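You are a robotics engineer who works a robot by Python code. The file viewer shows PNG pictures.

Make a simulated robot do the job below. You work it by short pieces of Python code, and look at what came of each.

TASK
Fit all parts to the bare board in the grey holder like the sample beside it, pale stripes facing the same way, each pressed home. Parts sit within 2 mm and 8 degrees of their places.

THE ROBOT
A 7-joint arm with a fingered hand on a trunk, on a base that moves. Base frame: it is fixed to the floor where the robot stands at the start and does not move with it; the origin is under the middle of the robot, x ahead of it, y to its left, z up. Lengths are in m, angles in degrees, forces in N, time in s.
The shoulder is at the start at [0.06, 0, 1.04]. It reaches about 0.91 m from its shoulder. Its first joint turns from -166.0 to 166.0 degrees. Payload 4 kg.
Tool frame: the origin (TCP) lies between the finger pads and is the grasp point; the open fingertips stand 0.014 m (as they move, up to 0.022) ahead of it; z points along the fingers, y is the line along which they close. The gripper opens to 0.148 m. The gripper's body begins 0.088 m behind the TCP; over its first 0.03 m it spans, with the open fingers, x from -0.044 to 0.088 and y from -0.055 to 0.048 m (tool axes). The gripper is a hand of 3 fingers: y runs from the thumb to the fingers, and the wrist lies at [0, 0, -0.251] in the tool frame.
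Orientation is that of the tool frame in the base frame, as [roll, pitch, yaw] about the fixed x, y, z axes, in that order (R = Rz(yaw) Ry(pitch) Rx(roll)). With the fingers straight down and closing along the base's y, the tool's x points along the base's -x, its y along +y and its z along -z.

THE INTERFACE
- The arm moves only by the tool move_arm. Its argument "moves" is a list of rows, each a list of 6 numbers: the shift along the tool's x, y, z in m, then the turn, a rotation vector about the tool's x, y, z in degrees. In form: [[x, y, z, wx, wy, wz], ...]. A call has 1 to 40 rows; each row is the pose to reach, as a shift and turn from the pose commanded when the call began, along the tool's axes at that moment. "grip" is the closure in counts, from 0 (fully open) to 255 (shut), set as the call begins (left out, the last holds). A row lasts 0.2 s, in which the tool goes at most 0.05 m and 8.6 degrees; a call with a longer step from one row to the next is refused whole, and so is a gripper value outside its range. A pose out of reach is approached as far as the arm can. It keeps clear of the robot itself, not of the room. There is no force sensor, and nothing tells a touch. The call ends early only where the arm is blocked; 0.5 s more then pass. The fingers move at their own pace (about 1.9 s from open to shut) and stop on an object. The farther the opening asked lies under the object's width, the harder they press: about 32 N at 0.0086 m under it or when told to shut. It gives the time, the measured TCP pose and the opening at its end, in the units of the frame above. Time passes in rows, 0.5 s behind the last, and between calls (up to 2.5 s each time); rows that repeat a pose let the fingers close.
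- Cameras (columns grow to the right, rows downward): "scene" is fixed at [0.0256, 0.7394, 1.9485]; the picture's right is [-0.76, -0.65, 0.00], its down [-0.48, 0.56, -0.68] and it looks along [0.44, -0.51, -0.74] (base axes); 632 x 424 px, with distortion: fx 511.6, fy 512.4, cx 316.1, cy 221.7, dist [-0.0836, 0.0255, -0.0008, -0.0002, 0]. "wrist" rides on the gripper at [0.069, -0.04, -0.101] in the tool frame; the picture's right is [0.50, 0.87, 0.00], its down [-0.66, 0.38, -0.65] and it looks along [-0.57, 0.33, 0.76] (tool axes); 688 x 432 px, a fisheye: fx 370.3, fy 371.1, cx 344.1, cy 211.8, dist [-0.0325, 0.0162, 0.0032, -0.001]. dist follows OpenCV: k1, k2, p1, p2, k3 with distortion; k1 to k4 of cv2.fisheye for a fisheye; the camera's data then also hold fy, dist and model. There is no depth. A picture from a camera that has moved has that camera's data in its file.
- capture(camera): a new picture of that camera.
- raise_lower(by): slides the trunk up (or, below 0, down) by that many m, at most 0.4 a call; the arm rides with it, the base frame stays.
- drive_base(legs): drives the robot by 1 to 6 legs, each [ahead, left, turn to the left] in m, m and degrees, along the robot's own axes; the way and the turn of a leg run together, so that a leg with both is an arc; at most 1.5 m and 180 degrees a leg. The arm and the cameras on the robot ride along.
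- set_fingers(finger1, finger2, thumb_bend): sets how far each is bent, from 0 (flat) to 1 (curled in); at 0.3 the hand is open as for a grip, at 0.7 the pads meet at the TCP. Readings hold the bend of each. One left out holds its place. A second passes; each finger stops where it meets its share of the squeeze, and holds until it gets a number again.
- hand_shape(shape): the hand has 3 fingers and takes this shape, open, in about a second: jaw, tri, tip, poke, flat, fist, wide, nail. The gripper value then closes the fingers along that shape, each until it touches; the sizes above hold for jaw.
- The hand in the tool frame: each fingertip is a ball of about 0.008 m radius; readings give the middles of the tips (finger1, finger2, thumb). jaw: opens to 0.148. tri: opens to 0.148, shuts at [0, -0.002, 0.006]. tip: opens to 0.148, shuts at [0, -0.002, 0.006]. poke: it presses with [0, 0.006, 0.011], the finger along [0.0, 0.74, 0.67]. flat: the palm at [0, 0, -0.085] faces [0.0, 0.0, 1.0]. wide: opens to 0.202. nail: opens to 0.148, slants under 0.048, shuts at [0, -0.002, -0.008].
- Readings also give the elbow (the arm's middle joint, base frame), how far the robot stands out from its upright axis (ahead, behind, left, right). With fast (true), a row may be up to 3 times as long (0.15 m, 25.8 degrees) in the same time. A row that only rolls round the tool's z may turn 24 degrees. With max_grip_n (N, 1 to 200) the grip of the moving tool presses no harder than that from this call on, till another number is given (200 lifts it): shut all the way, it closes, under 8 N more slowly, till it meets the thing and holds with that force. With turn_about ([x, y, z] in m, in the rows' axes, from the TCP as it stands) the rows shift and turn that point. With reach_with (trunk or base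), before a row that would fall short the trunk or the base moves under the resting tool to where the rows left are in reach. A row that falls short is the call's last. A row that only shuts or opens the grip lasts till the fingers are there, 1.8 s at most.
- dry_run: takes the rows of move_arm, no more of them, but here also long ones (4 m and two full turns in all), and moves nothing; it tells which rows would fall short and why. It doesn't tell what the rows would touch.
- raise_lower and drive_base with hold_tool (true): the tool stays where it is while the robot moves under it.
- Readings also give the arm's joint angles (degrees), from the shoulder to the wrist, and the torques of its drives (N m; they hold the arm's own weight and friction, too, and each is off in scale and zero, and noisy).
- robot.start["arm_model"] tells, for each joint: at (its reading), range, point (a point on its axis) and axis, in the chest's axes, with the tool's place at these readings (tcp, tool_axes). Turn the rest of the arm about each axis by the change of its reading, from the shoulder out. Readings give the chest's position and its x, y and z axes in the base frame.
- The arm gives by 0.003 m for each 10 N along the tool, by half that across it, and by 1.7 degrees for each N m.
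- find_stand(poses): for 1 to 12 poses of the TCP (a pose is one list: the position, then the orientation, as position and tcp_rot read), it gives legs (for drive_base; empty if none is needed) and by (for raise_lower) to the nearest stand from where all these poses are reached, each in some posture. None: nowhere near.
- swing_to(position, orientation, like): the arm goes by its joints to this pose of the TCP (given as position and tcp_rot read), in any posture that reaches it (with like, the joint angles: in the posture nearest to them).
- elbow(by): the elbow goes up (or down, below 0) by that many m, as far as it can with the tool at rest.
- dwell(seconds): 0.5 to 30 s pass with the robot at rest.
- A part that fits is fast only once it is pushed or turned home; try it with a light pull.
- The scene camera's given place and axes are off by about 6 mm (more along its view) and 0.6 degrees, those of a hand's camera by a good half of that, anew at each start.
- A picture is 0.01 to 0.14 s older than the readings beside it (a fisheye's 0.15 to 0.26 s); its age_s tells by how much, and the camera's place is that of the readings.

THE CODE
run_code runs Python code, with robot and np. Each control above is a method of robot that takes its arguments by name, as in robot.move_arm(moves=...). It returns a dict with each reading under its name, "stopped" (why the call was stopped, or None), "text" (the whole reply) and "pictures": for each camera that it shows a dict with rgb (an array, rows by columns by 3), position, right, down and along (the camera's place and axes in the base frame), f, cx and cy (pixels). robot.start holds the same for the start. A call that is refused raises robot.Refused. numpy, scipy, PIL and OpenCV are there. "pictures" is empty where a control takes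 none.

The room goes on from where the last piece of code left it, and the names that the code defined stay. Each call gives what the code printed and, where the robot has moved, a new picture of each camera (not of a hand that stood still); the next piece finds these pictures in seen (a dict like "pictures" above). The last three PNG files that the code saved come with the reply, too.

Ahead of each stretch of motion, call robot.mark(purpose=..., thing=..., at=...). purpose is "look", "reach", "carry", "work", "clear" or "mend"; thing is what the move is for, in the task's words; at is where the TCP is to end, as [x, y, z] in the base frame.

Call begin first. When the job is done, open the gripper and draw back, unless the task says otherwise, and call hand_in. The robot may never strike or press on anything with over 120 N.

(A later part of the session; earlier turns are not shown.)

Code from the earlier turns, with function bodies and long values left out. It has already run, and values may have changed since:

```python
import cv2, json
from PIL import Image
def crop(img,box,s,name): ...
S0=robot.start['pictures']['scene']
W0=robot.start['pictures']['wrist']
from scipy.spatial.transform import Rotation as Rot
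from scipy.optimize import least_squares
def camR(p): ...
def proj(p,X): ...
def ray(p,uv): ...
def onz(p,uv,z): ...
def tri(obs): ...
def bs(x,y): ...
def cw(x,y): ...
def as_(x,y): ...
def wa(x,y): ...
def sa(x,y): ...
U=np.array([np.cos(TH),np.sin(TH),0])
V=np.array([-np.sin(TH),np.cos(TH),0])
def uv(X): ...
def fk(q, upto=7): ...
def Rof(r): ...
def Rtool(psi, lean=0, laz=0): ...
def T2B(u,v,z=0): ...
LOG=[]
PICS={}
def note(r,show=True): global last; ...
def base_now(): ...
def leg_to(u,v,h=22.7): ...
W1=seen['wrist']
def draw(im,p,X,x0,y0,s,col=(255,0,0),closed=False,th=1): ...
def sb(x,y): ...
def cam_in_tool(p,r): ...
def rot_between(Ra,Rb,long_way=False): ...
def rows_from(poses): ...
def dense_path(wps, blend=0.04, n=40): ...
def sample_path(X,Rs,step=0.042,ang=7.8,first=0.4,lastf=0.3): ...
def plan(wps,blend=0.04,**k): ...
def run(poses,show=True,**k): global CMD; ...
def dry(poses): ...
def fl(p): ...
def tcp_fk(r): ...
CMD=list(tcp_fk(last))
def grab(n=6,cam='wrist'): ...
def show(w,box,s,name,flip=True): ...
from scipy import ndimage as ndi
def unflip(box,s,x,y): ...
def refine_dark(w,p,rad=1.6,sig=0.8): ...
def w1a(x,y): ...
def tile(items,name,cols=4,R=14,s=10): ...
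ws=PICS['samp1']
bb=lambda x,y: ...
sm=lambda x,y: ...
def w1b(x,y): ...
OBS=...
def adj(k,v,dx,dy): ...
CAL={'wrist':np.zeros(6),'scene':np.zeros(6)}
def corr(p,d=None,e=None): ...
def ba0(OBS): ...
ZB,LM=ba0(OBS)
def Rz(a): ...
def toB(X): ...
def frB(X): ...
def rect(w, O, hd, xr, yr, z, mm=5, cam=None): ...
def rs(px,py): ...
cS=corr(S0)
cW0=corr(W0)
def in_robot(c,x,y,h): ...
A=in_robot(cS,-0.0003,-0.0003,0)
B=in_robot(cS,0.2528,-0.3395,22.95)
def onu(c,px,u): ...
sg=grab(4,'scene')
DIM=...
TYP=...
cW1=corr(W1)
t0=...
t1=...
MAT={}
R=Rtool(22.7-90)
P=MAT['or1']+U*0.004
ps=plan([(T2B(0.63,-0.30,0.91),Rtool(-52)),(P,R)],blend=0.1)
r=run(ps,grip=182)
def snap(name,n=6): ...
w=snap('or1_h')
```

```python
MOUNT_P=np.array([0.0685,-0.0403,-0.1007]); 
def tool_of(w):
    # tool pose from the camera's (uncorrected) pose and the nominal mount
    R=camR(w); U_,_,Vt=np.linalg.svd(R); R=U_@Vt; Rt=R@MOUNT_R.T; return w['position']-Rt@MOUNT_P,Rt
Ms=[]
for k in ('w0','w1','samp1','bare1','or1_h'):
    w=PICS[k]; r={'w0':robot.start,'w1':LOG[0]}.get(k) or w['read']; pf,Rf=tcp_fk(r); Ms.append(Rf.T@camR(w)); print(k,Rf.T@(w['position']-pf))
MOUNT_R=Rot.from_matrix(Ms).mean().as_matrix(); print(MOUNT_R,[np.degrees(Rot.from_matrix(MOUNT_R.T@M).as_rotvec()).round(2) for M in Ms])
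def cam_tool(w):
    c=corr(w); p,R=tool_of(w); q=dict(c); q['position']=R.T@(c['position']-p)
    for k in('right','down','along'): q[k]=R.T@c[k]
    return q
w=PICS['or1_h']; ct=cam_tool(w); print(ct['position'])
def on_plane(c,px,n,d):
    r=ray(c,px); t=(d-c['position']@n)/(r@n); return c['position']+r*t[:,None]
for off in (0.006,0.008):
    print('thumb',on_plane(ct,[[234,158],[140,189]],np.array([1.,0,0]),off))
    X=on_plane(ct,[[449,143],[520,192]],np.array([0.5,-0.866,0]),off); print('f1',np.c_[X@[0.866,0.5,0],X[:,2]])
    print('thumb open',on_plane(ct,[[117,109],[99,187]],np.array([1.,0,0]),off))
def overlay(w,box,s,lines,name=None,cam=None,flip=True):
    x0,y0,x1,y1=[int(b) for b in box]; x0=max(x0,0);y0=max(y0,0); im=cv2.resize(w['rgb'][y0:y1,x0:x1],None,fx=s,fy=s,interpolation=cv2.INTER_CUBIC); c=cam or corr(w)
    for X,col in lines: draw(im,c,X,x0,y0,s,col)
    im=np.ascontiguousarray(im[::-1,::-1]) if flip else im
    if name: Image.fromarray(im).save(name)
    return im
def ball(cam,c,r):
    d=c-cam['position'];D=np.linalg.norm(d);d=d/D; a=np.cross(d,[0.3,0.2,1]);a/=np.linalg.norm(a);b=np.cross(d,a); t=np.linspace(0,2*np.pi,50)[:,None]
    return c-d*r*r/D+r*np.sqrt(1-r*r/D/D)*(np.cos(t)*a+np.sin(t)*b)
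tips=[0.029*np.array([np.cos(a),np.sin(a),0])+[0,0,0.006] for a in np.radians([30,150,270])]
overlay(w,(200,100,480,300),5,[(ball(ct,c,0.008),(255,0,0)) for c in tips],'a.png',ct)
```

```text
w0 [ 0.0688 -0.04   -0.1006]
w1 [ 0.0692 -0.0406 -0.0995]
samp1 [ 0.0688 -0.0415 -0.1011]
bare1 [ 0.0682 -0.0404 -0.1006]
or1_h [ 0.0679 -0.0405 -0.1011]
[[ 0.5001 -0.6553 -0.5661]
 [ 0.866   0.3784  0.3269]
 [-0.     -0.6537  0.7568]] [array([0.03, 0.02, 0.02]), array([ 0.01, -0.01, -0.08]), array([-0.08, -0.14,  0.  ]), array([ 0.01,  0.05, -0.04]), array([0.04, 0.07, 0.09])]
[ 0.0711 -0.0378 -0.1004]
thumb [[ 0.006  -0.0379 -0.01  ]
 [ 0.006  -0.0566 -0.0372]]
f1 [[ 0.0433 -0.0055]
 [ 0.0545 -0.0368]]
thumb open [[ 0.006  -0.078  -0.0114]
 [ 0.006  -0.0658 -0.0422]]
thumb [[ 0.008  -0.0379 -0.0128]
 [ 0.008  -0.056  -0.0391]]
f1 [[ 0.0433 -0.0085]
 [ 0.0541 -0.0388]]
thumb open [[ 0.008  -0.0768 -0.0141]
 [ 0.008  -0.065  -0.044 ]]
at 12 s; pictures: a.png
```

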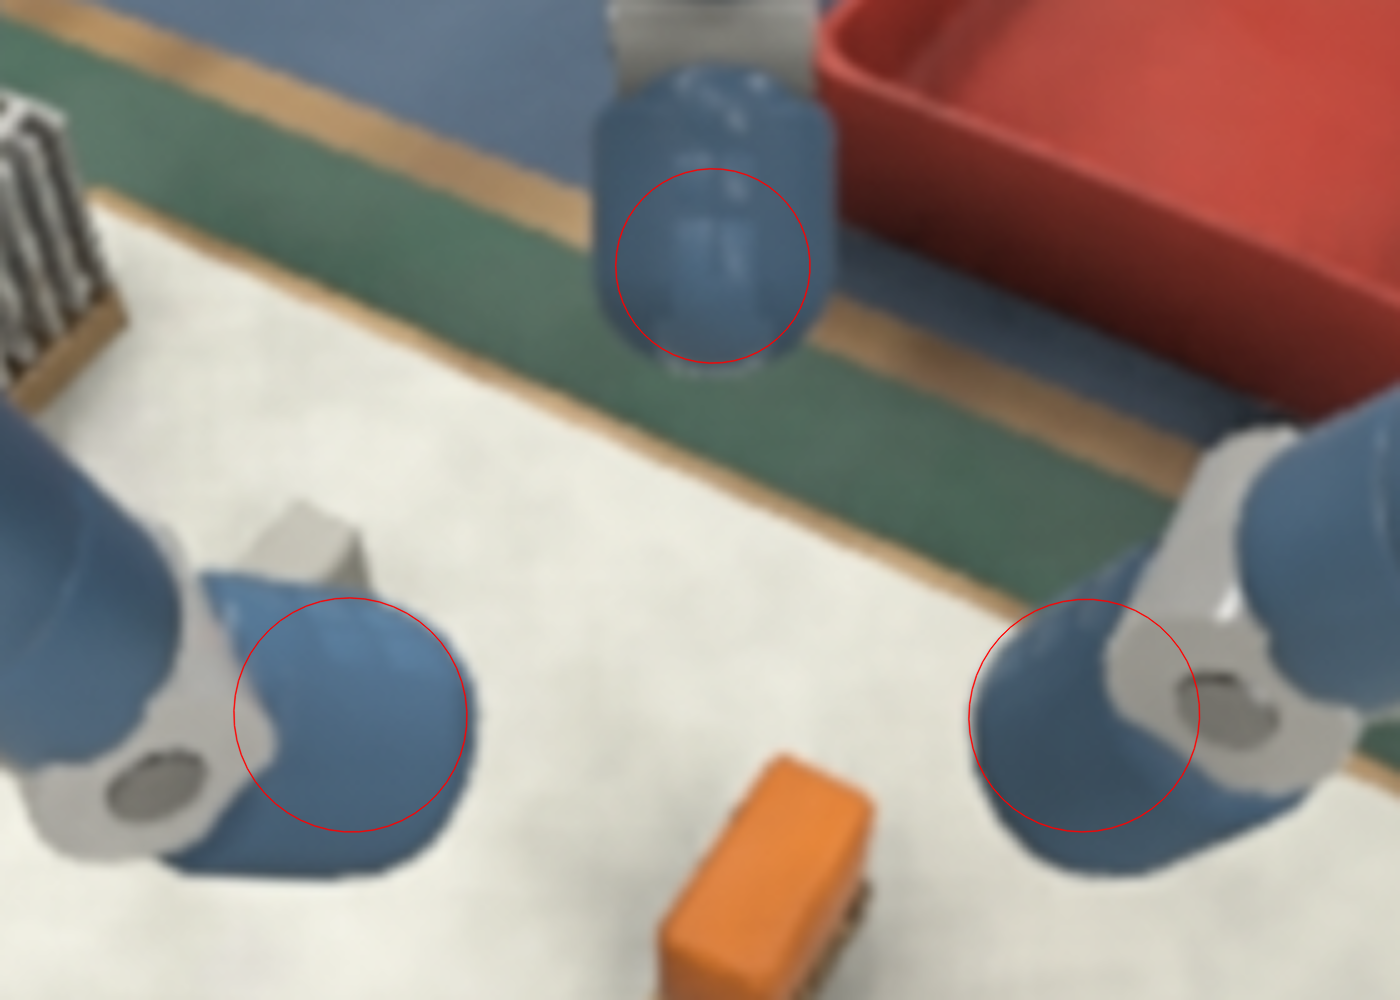

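```python
def sph(n=120):
    i=np.arange(n)+.5; ph=np.arccos(1-2*i/n); th=np.pi*(1+5**.5)*i
    return np.r_[np.c_[np.cos(th)*np.sin(ph),np.sin(th)*np.sin(ph),np.cos(ph)],np.eye(3),-np.eye(3)]
SP=sph()
def rbox(w,l,z0,z1,r):
    c=np.array([[sx*(w/2-r),sy*(l/2-r),z] for sx in(-1,1) for sy in(-1,1) for z in(z0+r,z1-r)])
    return (c[:,None]+r*SP[None]).reshape(-1,3) if r>1e-5 else c
def cyl(d,z0,z1,r=0.0005):
    t=np.linspace(0,2*np.pi,72,endpoint=False); out=[]
    for a in np.radians([0,30,60,90]):
        rr=d/2-r+r*np.cos(a)
        for z in(z0+r-r*np.sin(a),z1-r+r*np.sin(a)): out.append(np.c_[rr*np.cos(t),rr*np.sin(t),np.full_like(t,z)])
    return np.vstack(out)
def wire(t,dims=None):
    k,w,l,h=DIM[t]
    if dims is not None: w,l,h=dims
    if k=='c':
        a=np.linspace(0,2*np.pi,49); c=np.c_[w/2*np.cos(a),w/2*np.sin(a),0*a]
        return [c,c+[0,0,h],np.array([[0,0,h],[-w/2,0,h],[-w/2,0,0]])]
    q=np.array([[1,1],[1,-1],[-1,-1],[-1,1],[1,1]])*[w/2,l/2]; q=np.c_[q,np.zeros(5)]
    return [q,q+[0,0,h]]+[np.array([p,p+[0,0,h]]) for p in q[:4]]
def placed(lines,p,R,col=(255,0,255)): return [(L@R.T+p,col) for L in lines]
L=[]
for k in ('or1','G1','ind','hs2','blue','hs1','con1'):
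    L+=placed(wire(TYP[k]),np.r_[MAT[k][:2],0.7892],Rz(22.7))
L+=[(np.array([LM[k] for k in('b_nr','b_nl','b_fl')]),(255,0,0)),(LM['m_nr']+np.array([U*0.02,[0,0,0],V*0.02]),(255,0,0))]
overlay(w,(170,0,400,170),6,L,'a.png');overlay(w,(440,0,688,300),5,L,'b.png');overlay(w,(40,40,480,432),3,L,'c.png');
```

```text
at 12 s; pictures: a.png, b.png, c.png
```

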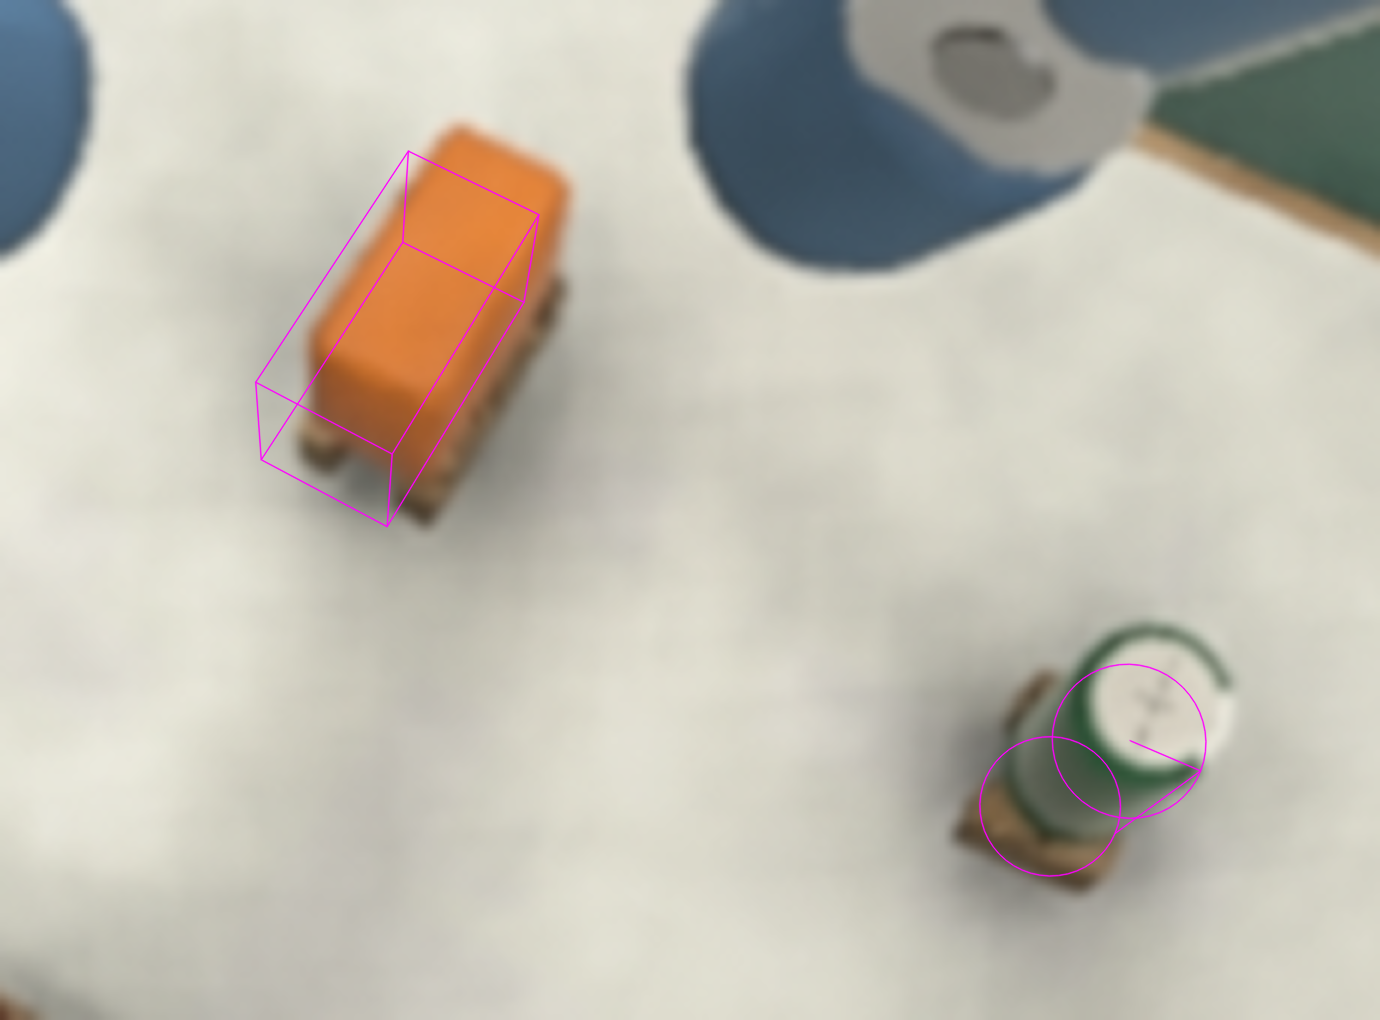

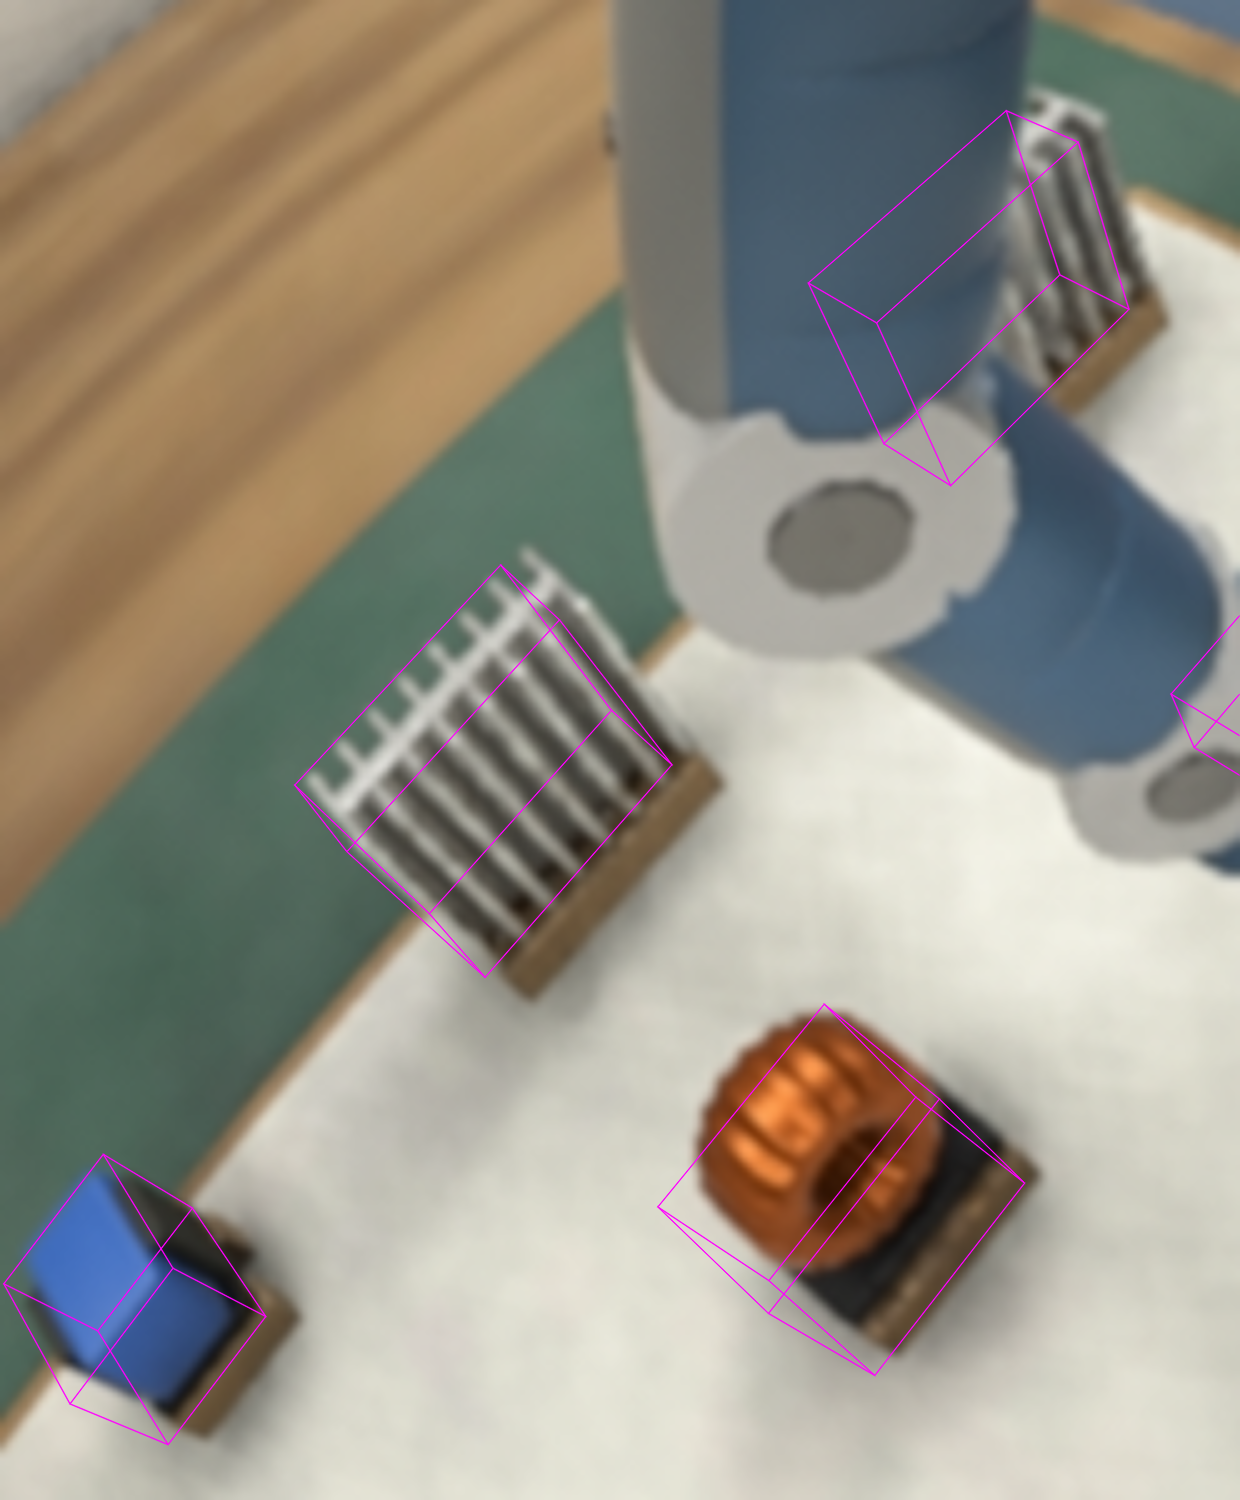

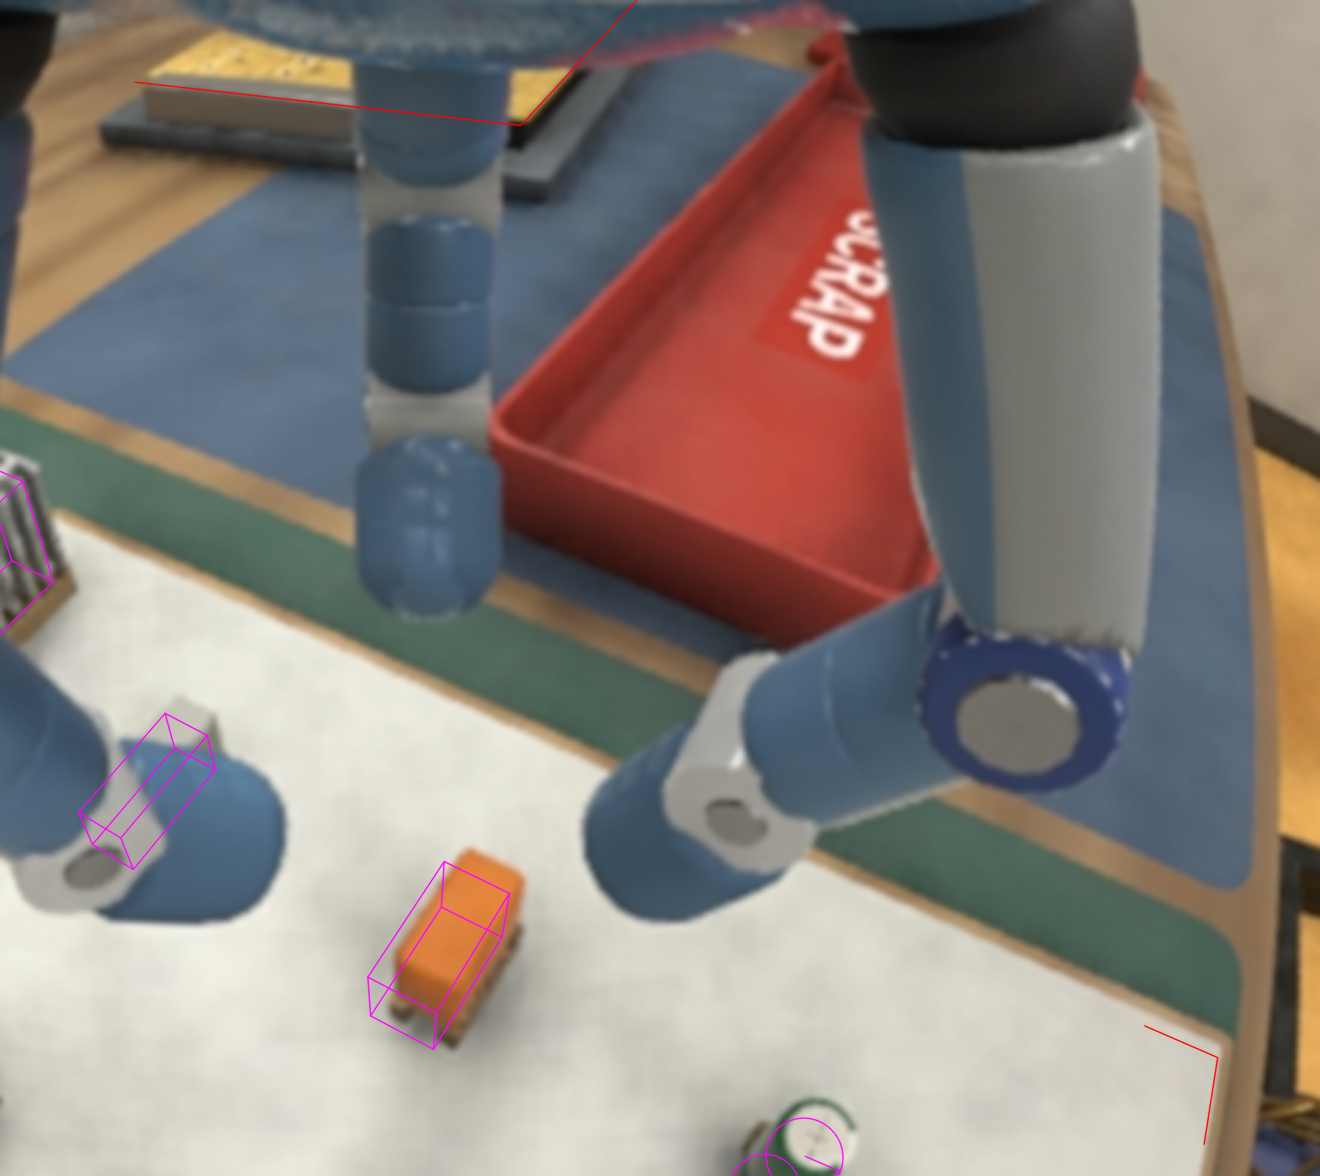

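```python
ia=lambda x,y:unflip((170,0,400,170),6,x,y); ib=lambda x,y:unflip((440,0,688,300),5,x,y); ic=lambda x,y:unflip((40,40,480,432),3,x,y)
for k in t1:
    OBS['t_'+k]={'w0':cw(*t0[k]),'w1':w1b(*t1[k])}
OBS['t_G1']['or1_h']=ia(1155,703);OBS['t_or1']['or1_h']=ia(440,258);OBS['t_hs2']['or1_h']=ib(446,692);OBS['t_blue']['or1_h']=ib(92,1268)
OBS['m_nr']['or1_h']=ic(1220,1046);OBS['m_fr']['or1_h']=ib(1138,202);OBS['b_fl']['or1_h']=ic(148,75);OBS['b_nl']['or1_h']=ic(521,120)
tile([(k+' '+v,PICS[v],p) for k in('t_G1','t_or1','t_hs2','t_blue','m_nr','m_fr','b_fl','b_nl') for v,p in OBS[k].items() if v in('w0','w1','or1_h')],'a.png',cols=6,R=14,s=8)
```

```text
at 12 s; pictures: a.png
```

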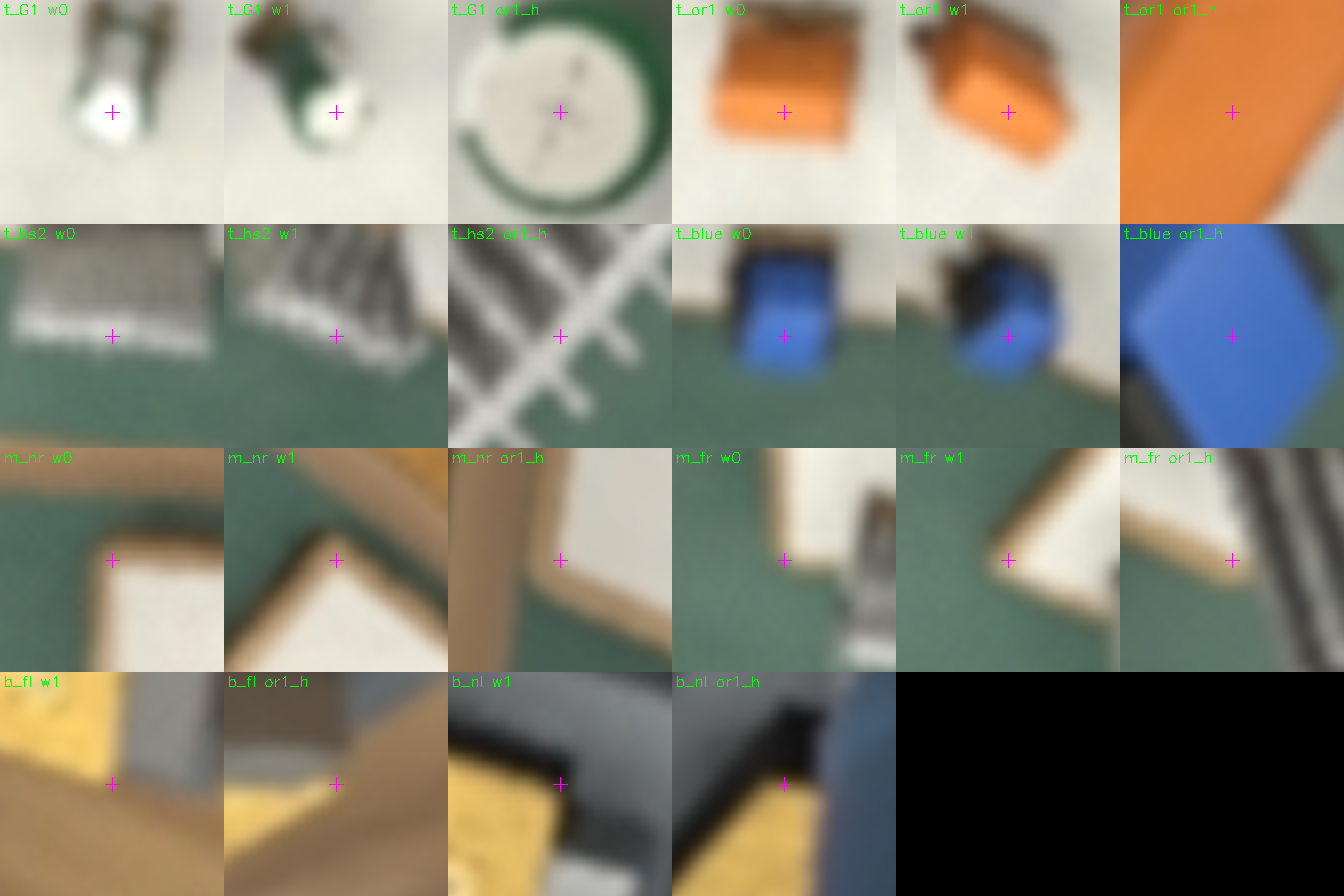

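```python
adj('t_hs2','w0',0,-.4);adj('m_nr','or1_h',-1,.5);adj('b_nl','or1_h',-1.8,-1.0);del OBS['b_fl']['or1_h'];adj('m_fr','or1_h',1.3,0);adj('t_G1','w1',0,0);adj('m_nr','w0',.3,.5);adj('m_nr','w1',0,.3)
it=lambda x,y:unflip((200,100,480,300),5,x,y)
CAMT0={'position':MOUNT_P.copy(),'right':MOUNT_R[:,0],'down':MOUNT_R[:,1],'along':MOUNT_R[:,2],**{k:W0[k] for k in('f','fy','cx','cy','dist','model')}}
def finger_res(d):
    c=corr(CAMT0,d); n=np.array([0.5,0.866,0]); out=[]
    r=ray(c,it(716,260))[0]; out.append(((c['position']+r*0.148)@n)/0.0003)
    for tip,p in ((tips[0],it(478,712)),(tips[2],it(970,720)),(tips[1],it(716,372))):
        r=ray(c,p)[0]; e=tip-c['position']; out.append((np.linalg.norm(e-r*(e@r))-0.0082)/0.0006)
    return np.array(out)
DEL={}
def ba(OBS,verbose=True,sp=0.0003,sr=0.0005):
    keys=[k for k in OBS if len(OBS[k])>1]; vs=sorted({v for k in keys for v in OBS[k]}); wv=[v for v in vs if PICS[v]['model']=='fisheye']
    X0=np.array([tri([(corr(PICS[v]),p) for v,p in OBS[k].items()])[0] for k in keys]); n0=13+6*len(wv)
    idx={v:[i for i,k in enumerate(keys) if v in OBS[k]] for v in vs}; px={v:np.array([OBS[keys[i]][v] for i in idx[v]]) for v in vs}
    sg={v:np.array([0.3 if isinstance(keys[i],tuple) else 0.6 for i in idx[v]])[:,None] for v in vs}
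    onb=[i for i,k in enumerate(keys) if isinstance(k,tuple) or k.startswith('b_')]; ci=[keys.index(k) for k in('b_nr','b_nl','b_fl','b_fr')]
    def res(x):
        X=x[n0:].reshape(-1,3); E=x[13:n0].reshape(-1,6); out=[x[:3]/0.003,x[3:6]/0.006,x[6:9]/0.006,x[9:12]/0.01,finger_res(x[:6]),(E/([sp]*3+[sr]*3)).ravel(),(X[onb,2]-x[12])/0.0002]
        for v in vs:
            c=corr(PICS[v],x[:6],E[wv.index(v)]) if v in wv else corr(PICS[v],x[6:12])
            out.append(((proj(c,X[idx[v]])-px[v])/sg[v]).ravel())
        C=X[ci]; out.append((np.linalg.norm(C-np.roll(C,1,0),axis=1)-[.17,.25,.17,.25])/0.0008)
        return np.concatenate(out)
    s=least_squares(res,np.r_[CAL['wrist'],CAL['scene'],ZB,np.zeros(6*len(wv)),X0.ravel()],loss='soft_l1',x_scale=0.001)
    cov=np.linalg.inv(s.jac.T@s.jac); print('cal',s.x[:13],'\nsd',np.sqrt(np.diag(cov))[:13],'rms',np.sqrt(np.mean(s.fun**2)),'fing',finger_res(s.x[:6]))
    CAL['wrist']=s.x[:6];CAL['scene']=s.x[6:12]; E=s.x[13:n0].reshape(-1,6)
    for v,e in zip(wv,E): DEL[v]=e; print(v,(e*1e3).round(2))
    X=s.x[n0:].reshape(-1,3)
    if verbose:
        for i,k in enumerate(keys):
            if not isinstance(k,tuple): print(k,X[i],' '.join('%s(%.1f,%.1f)'%(v,*(proj(corr(PICS[v],None,DEL.get(v)),X[i])[0]-p)) for v,p in OBS[k].items()))
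    return s.x[12],dict(zip(keys,X))
ZB,LM=ba(OBS)
```

```text
cal [ 0.0038 -0.0011 -0.004   0.0036 -0.0006 -0.0025  0.      0.0015 -0.0031 -0.001  -0.0053 -0.0032  0.8088] 
sd [0.0003 0.0007 0.0012 0.0015 0.0013 0.0011 0.0053 0.0051 0.0054 0.003  0.0033 0.0043 0.0013] rms 0.556104329324262 fing [-0.0664 -0.0125 -1.0639  0.3459]
bare1 [-0.2   0.    0.03  0.07 -0.23 -0.17]
or1_h [-0.01 -0.05 -0.07 -0.04 -0.01  0.07]
samp1 [ 0.21 -0.03 -0.    0.07  0.24 -0.02]
w0 [-0.14 -0.03  0.    0.09 -0.11 -0.16]
w1 [ 0.02  0.06 -0.   -0.14  0.06  0.29]
b_nr [ 0.9804 -0.3967  0.8088] bare1(-0.2,0.1) w1(0.2,-0.4) w0(0.1,0.3) samp1(1.1,1.3) s0(-0.1,-0.2)
b_nl [ 0.8507 -0.1827  0.8088] bare1(-0.0,-0.4) w1(-0.2,1.4) s0(-0.0,-0.2) or1_h(0.3,0.3)
b_fl [ 0.997  -0.0948  0.8089] bare1(-0.6,-0.7) w1(0.1,-0.0) s0(0.0,0.3)
b_fr [ 1.1266 -0.3092  0.8089] bare1(0.4,-0.4) samp1(-0.1,-0.3) s0(-0.0,-0.1)
s_nl [ 0.7318 -0.5222  0.8089] samp1(-0.0,0.1) s0(1.2,0.3)
s_fl [ 0.8936 -0.4659  0.8078] samp1(0.1,-0.2) s0(-0.5,-0.3) w1(-0.1,-0.0)
m_fr [0.7718 0.0433 0.7867] w0(0.7,-0.7) w1(0.3,0.6) bare1(-0.4,0.1) or1_h(-0.3,0.2)
m_nr [ 0.5006 -0.0677  0.7866] w0(-0.5,0.2) w1(0.3,-0.1) s0(0.1,0.1) or1_h(0.1,-0.1)
sd_tip [ 1.045  -0.5016  0.7829] w0(-0.1,-0.1) w1(-0.0,-0.1) samp1(0.5,-1.3) bare1(-0.4,0.6) s0(-0.2,0.1)
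t_G1 [0.5554 0.0232 0.8128] w0(-0.5,0.1) w1(-0.4,0.2) or1_h(-0.1,-0.3)
t_G2 [0.5125 0.1185 0.8123] w0(-0.1,-0.2) w1(-0.0,0.3)
t_or1 [0.6186 0.0394 0.8103] w0(-0.8,0.2) w1(-0.3,0.5) or1_h(-0.1,-0.3)
t_B1 [0.5878 0.1075 0.8185] w0(-0.0,-0.0) w1(-0.0,0.0)
t_pur [0.5615 0.17   0.8074] w0(-0.0,-0.0) w1(-0.0,0.0)
t_con1 [0.6789 0.0626 0.8028] w0(0.0,0.1) w1(0.0,-0.1)
t_hs1 [0.7457 0.072  0.8225] w0(0.1,0.3) w1(0.0,-0.3)
t_hs2 [0.7101 0.1518 0.824 ] w0(-0.0,-0.2) w1(0.1,-0.9) or1_h(0.2,0.1)
t_blue [0.6791 0.2267 0.8083] w0(0.5,-0.2) w1(0.2,0.5) or1_h(-0.2,0.2)
t_K1 [0.6513 0.2935 0.8269] w0(-0.1,-0.3) w1(0.0,0.3)
at 12 s; pictures: none, as the robot has not moved
```

```python
FD=[np.array([np.cos(a),np.sin(a),0]) for a in np.radians([30,150,270])]
def finger_chain(rt):
    rs_=[0.008,0.029,0.082]
    dj=(np.interp(rt,rs_,[0.0235,0.041,0.077]),np.interp(rt,rs_,[-0.006,-0.009,-0.013])); mj=(np.interp(rt,rs_,[0.047,0.055,0.065]),np.interp(rt,rs_,[-0.031,-0.038,-0.043]))
    return [(rt,0.006),dj,mj,(0.04,-0.088)]
def finger_balls(rts,n=6):
    out=[]
    for d,rt in zip(FD,rts):
        ch=[d*a+[0,0,b] for a,b in finger_chain(rt)]
        for (a,b),(ra,rb) in zip(zip(ch[:-1],ch[1:]),((0.0095,0.0105),(0.0105,0.012),(0.012,0.012))):
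            for t in np.linspace(0,1,n): out.append(np.r_[a+t*(b-a),ra+t*(rb-ra)])
    return np.array(out)
def tip_r(rd): return [float(np.array(t)@d) for t,d in zip(rd['fingertips'],FD)]
def occluded(cam,X,balls,margin=0.0012):
    o=cam['position']; d=X-o; L=np.linalg.norm(d,axis=1); d=d/L[:,None]; e=balls[:,:3]-o
    t=np.clip(d@e.T,0,L[:,None]); dist=np.sqrt(np.maximum((e*e).sum(1)[None]-2*t*(d@e.T)+t*t,0))
    return (dist<balls[:,3]+margin).any(1)
def sil_samples(cam,pts3,step=1.5):
    q=proj(cam,pts3); hull=cv2.convexHull(q.astype(np.float32),returnPoints=False).ravel(); c=q[hull].mean(0)
    A=hull;B=np.roll(hull,-1); Ls=np.linalg.norm(q[B]-q[A],axis=1); cum=np.r_[0,np.cumsum(Ls)]
    s=np.arange(step/2,cum[-1],step); i=np.searchsorted(cum,s)-1; t=(s-cum[i])/Ls[i]
    e=(q[B]-q[A])[i]/Ls[i][:,None]; n=np.c_[e[:,1],-e[:,0]]; mid=q[A[i]]; n*=np.sign(((mid-c)*n).sum(1))[:,None]
    return A[i],B[i],t,n
def edge_search(w,q,n,rng,feat=None):
    img=w['rgb'].astype(np.float32); ts=np.arange(-rng-1.5,rng+1.51,0.25)
    P=(q[:,None]+ts[None,:,None]*n[:,None]).astype(np.float32); tg=np.c_[-n[:,1],n[:,0]].astype(np.float32)
    pr=sum(cv2.remap(img,P[...,0]+k*tg[:,0:1],P[...,1]+k*tg[:,1:2],cv2.INTER_CUBIC) for k in(-0.7,0,0.7))/3
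    if feat is None: g=np.linalg.norm(ndi.gaussian_filter1d(pr,2.0,axis=1,order=1),axis=2)*4
    else: g=np.clip(-ndi.gaussian_filter1d(feat(pr),2.0,axis=1,order=1)*4,0,None)
    sc=g*np.exp(-0.5*(ts/(rng*0.9))**2)*(abs(ts)<=rng); j=sc.argmax(1); r=np.arange(len(q))
    for _ in range(6):
        j=np.clip(j,1,len(ts)-2); j=j+(g[r,j+1]>g[r,j])-(g[r,j-1]>g[r,j])
    j=np.clip(j,1,len(ts)-2); a,b,c=g[r,j-1],g[r,j],g[r,j+1]; off=ts[j]+0.25*np.clip((a-c)/(2*(a-2*b+c)-1e-9),-1,1)
    return off,b*(abs(off)<=rng)
def fit_sil(views,model,x0,sig,rngs=(6,4,3,2,2),gmin=6,keep=None):
    # views: list of (w,cam,balls,feat); model(x)-> list of (pts3,) convex pieces in the cam's frame
    x=np.array(x0,float); x0=x.copy(); sig=np.array(sig,float); free=sig>0
    for rng in rngs:
        data=[]
        for vi,(w,cam,balls,feat) in enumerate(views):
            pcs=model(x,vi); hulls=[cv2.convexHull(proj(cam,p).astype(np.float32)) for p in pcs]
            for pi,p in enumerate(pcs):
                A,B,t,n=sil_samples(cam,p); X=p[A]+t[:,None]*(p[B]-p[A]); q=proj(cam,X)
                ok=(q[:,0]>4)&(q[:,1]>4)&(q[:,0]<683)&(q[:,1]<427)
                if balls is not None: ok&=~occluded(cam,X,balls)
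                for pj,h in enumerate(hulls):
                    if pj!=pi: ok&=np.array([cv2.pointPolygonTest(h,(float(a),float(b)),True)<-1.0 for a,b in q])
                if keep is not None: ok&=keep(X,n,x,vi)
                off,g=edge_search(w,q,n,rng,feat); ok&=g>gmin
                data.append((vi,pi,A[ok],B[ok],t[ok],n[ok],(q+off[:,None]*n)[ok],np.clip(g[ok]/25,0.3,1)))
        def res(z):
            y=x.copy(); y[free]=x0[free]+z*sig[free]; out=[z]; M=[model(y,vi) for vi in range(len(views))]
            for vi,pi,A,B,t,n,e,wt in data:
                if len(A)==0: continue
                p=M[vi][pi]; out.append(((proj(views[vi][1],p[A]+t[:,None]*(p[B]-p[A]))-e)*n).sum(1)*wt/0.5)
            return np.concatenate(out)
        s=least_squares(res,(x-x0)[free]/sig[free],loss='cauchy' if rng<=3 else 'soft_l1',diff_step=None); x[free]=x0[free]+s.x*sig[free]
    sd=np.zeros(len(x)); sd[free]=np.sqrt(np.diag(np.linalg.inv(s.jac.T@s.jac)))*sig[free]
    return x,sd,data,float(np.median(abs(s.fun[free.sum():])))*0.5
def show_fit(views,model,x,data,vi=0,name='a.png',s=10,pad=14,extra=[]):
    w,cam=views[vi][:2]; pcs=model(x,vi); q=np.vstack([proj(cam,p) for p in pcs]); x0,y0=np.maximum(q.min(0)-pad,0).astype(int); x1,y1=(q.max(0)+pad).astype(int)
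    L=[(p[cv2.convexHull(proj(cam,p).astype(np.float32),returnPoints=False).ravel()],(255,0,255)) for p in pcs]; L=[(np.vstack([a,a[:1]]),c) for a,c in L]
    im=overlay(w,(x0,y0,x1,y1),s,L+extra,None,cam,False)
    for d in data:
        if d[0]==vi:
            for e in d[6]: cv2.circle(im,tuple(np.round((e-[x0,y0]+.5)*s-.5).astype(int)),2,(0,255,0),-1)
    im=np.ascontiguousarray(im[::-1,::-1])
    if name: Image.fromarray(im).save(name)
    return im
def world_balls(w):
    p,R=tool_of(w); b=finger_balls(tip_r(w['read'])); b[:,:3]=b[:,:3]@R.T+p; return b
f_or=lambda pr:(pr[...,0]-pr[...,2])
cs=corr(ws,None,DEL['samp1'])
def m_or(x,vi): return [rbox(x[4],x[5],0,x[6],x[7])@Rz(x[3]).T+x[:3]]
vs=[(w,corr(w),world_balls(w),f_or)]
x,sd,data,e=fit_sil(vs,m_or,[*LM['t_or1'][:2],0.7928,22.7,0.011,0.023,0.016,0.0015],[.003,.003,0,5,.002,.002,.002,.001]); print(x,sd,e)
show_fit(vs,m_or,x,data,s=14);
```

```text
[ 0.6186  0.0391  0.7928 21.9938  0.0115  0.0237  0.0184  0.0022] [0.0002 0.0001 0.     0.4522 0.0002 0.0005 0.0006 0.0004] 0.07856355866947709
at 12 s; pictures: a.png
```

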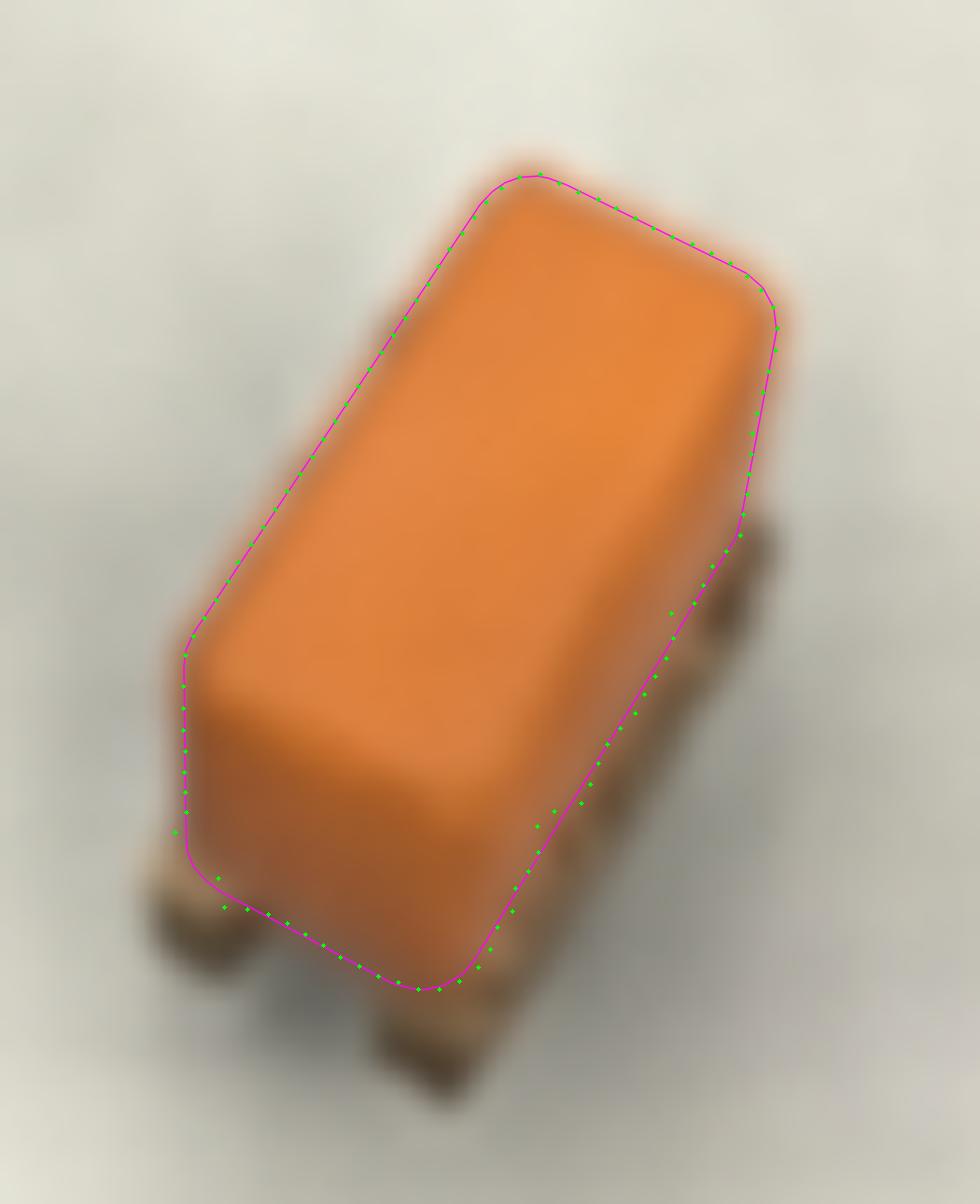

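```python
PM={'or1':x.copy()}
def track_err(w):
    p,R=tool_of(w); return p-w['cmd'][0], np.degrees(Rot.from_matrix(R@w['cmd'][1].T).as_rotvec())
ep,er=track_err(w); print(ep,er)
R=Rtool(x[3]-90); P=np.r_[x[:2],0.8108]+Rz(x[3])[:,0]*0.004-ep
ps=plan([(P+[0,0,0.025],R),(P,R)],blend=0.01,step=0.022,lastf=0.25); print(len(ps))
r=run(ps)
w=snap('or1_g'); print(track_err(w),r['fingertips'],r['joint torques'])
vs=[(w,corr(w),world_balls(w),f_or),(PICS['or1_h'],corr(PICS['or1_h']),world_balls(PICS['or1_h']),f_or)]
x,sd,data,e=fit_sil(vs,m_or,PM['or1'],[.003,.003,0.003,5,.002,.002,.002,.001]); print(x,sd,e)
show_fit(vs,m_or,x,data,s=8,pad=40);
p,Rt=tool_of(w); print('part in tool',Rt.T@(x[:3]-p))
```

```text
[ 0.0001 -0.0012 -0.    ] [-0.074  -0.0875 -0.0015]
5
t 14.5 pos [0.6212, 0.0409, 0.8109] rot [180.0, 0.0, 112.2] gap 0.0418 stopped None 
  q [-55.3, 45.5, -40.7, 100.9, 38.4, 48.4, -2.7] base [0.2495, -0.337, 22.8] chest [0.2523, -0.3391, 1.0395]
or1_g cam in cmd frame [ 0.0679 -0.0406 -0.1012]
(array([ 0.0001, -0.0007,  0.0006]), array([-0.1223, -0.0637,  0.1663])) [[0.0253, 0.0149, 0.0063], [-0.0255, 0.0143, 0.0053], [0.0001, -0.0292, 0.0055]] [-0.27, -15.62, -3.86, -4.33, -0.06, 0.02, 0.01]
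[ 0.6186  0.0389  0.7923 22.2517  0.0117  0.024   0.0186  0.0021] [0.0002 0.0002 0.0005 0.2805 0.0002 0.0003 0.0004 0.0003] 0.19517891112904756
part in tool [-0.0006 -0.0043  0.0191]
at 15 s; pictures: scene, wrist, a.png
```

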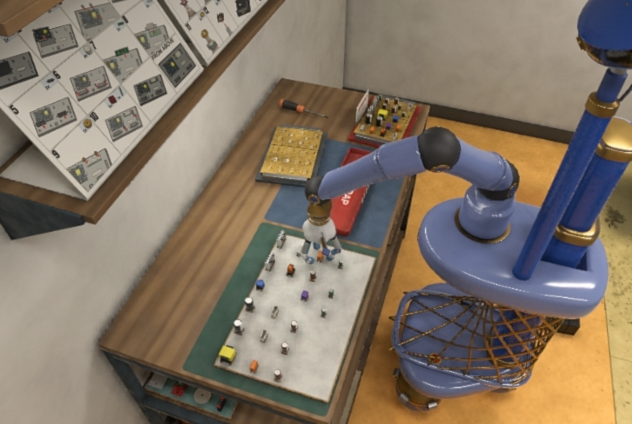

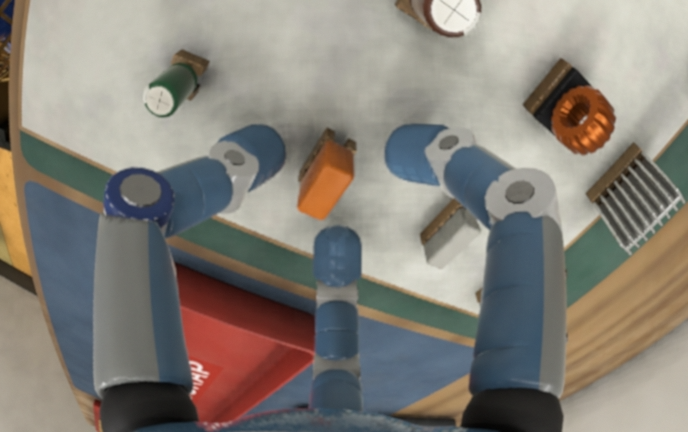

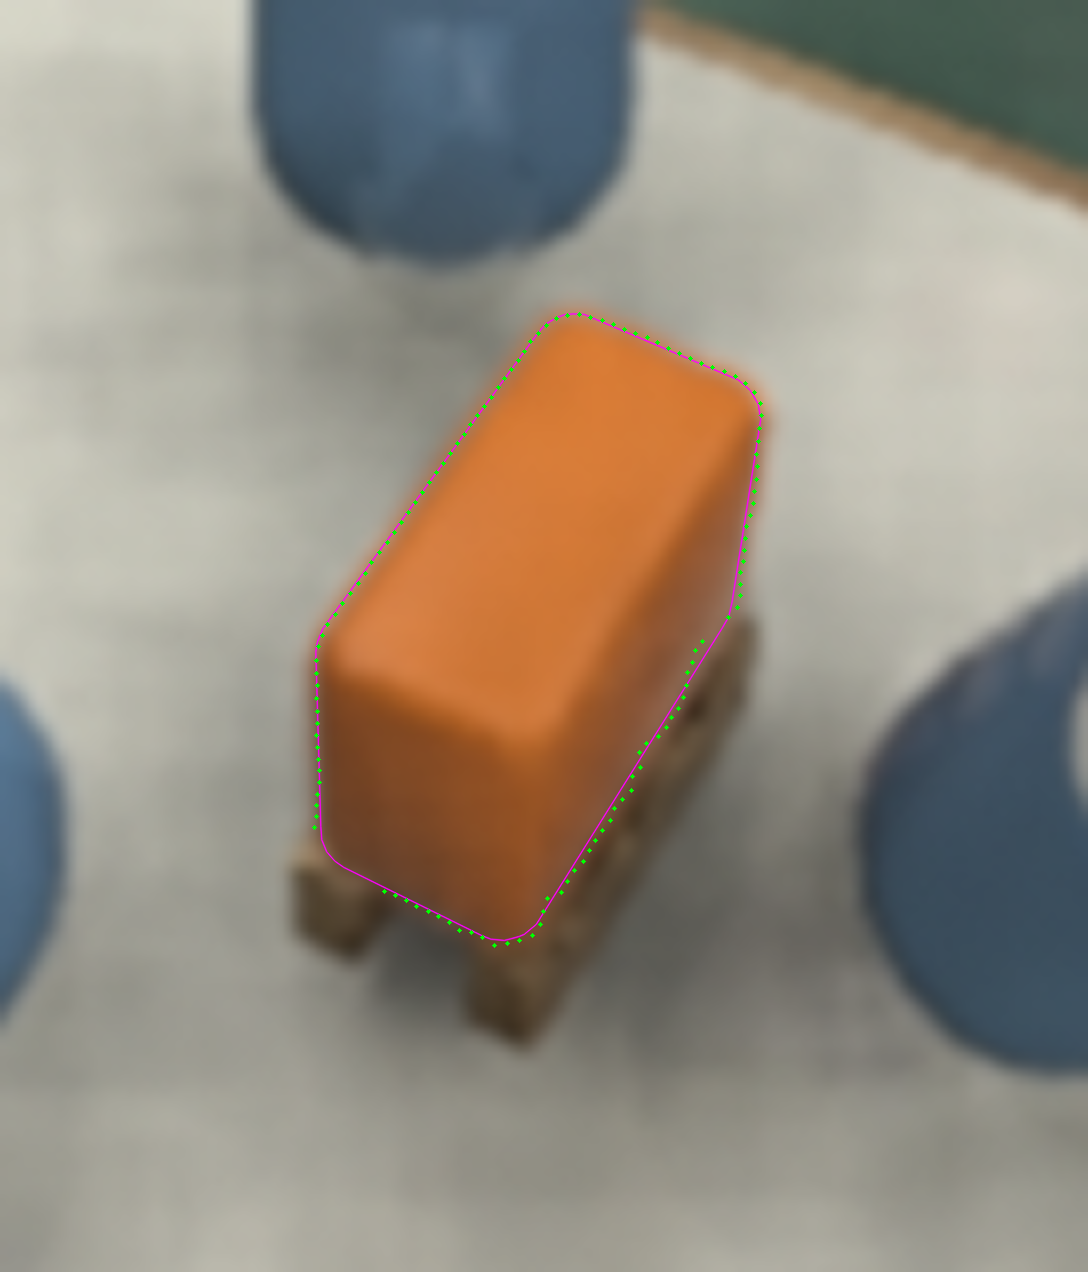

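```python
PM['or1']=x.copy()
r=run([tuple(CMD)],grip=255,max_grip_n=16)
w=snap('or1_c'); print(track_err(w),r['fingertips'],r['bend'],r['joint torques'])
vs=[(w,corr(w),world_balls(w),f_or)]
x,sd,data,e=fit_sil(vs,m_or,PM['or1'],[.002,.002,0,5,0,0,0,0]); print(x,sd,e)
show_fit(vs,m_or,x,data,s=8,pad=40);
p,Rt=tool_of(w); print('part in tool',Rt.T@(x[:3]-p))
```

```text
t 16.0 pos [0.6219, 0.0403, 0.8108] rot [-179.9, 0.0, 112.2] gap 0.0155 stopped None 
  q [-55.4, 45.6, -40.7, 101.0, 38.3, 48.4, -2.7] base [0.2495, -0.337, 22.8] chest [0.2524, -0.3396, 1.0399]
or1_c cam in cmd frame [ 0.068  -0.0411 -0.101 ]
(array([-0.0005, -0.0009,  0.0004]), array([-0.1704,  0.014 ,  0.1664])) [[0.0095, 0.0071, 0.0033], [-0.0115, 0.0096, 0.005], [-0.0005, -0.0133, 0.0057]] [0.7, 0.68, 0.66] [0.29, -15.78, -4.22, -5.23, 0.06, -0.58, 0.01]
[ 0.619   0.0412  0.7923 29.2811  0.0117  0.024   0.0186  0.0021] [0.0001 0.0001 0.     0.7484 0.     0.     0.     0.    ] 0.12635719238783646
part in tool [ 0.0013 -0.0025  0.0189]
at 16 s; pictures: scene, wrist, a.png
```

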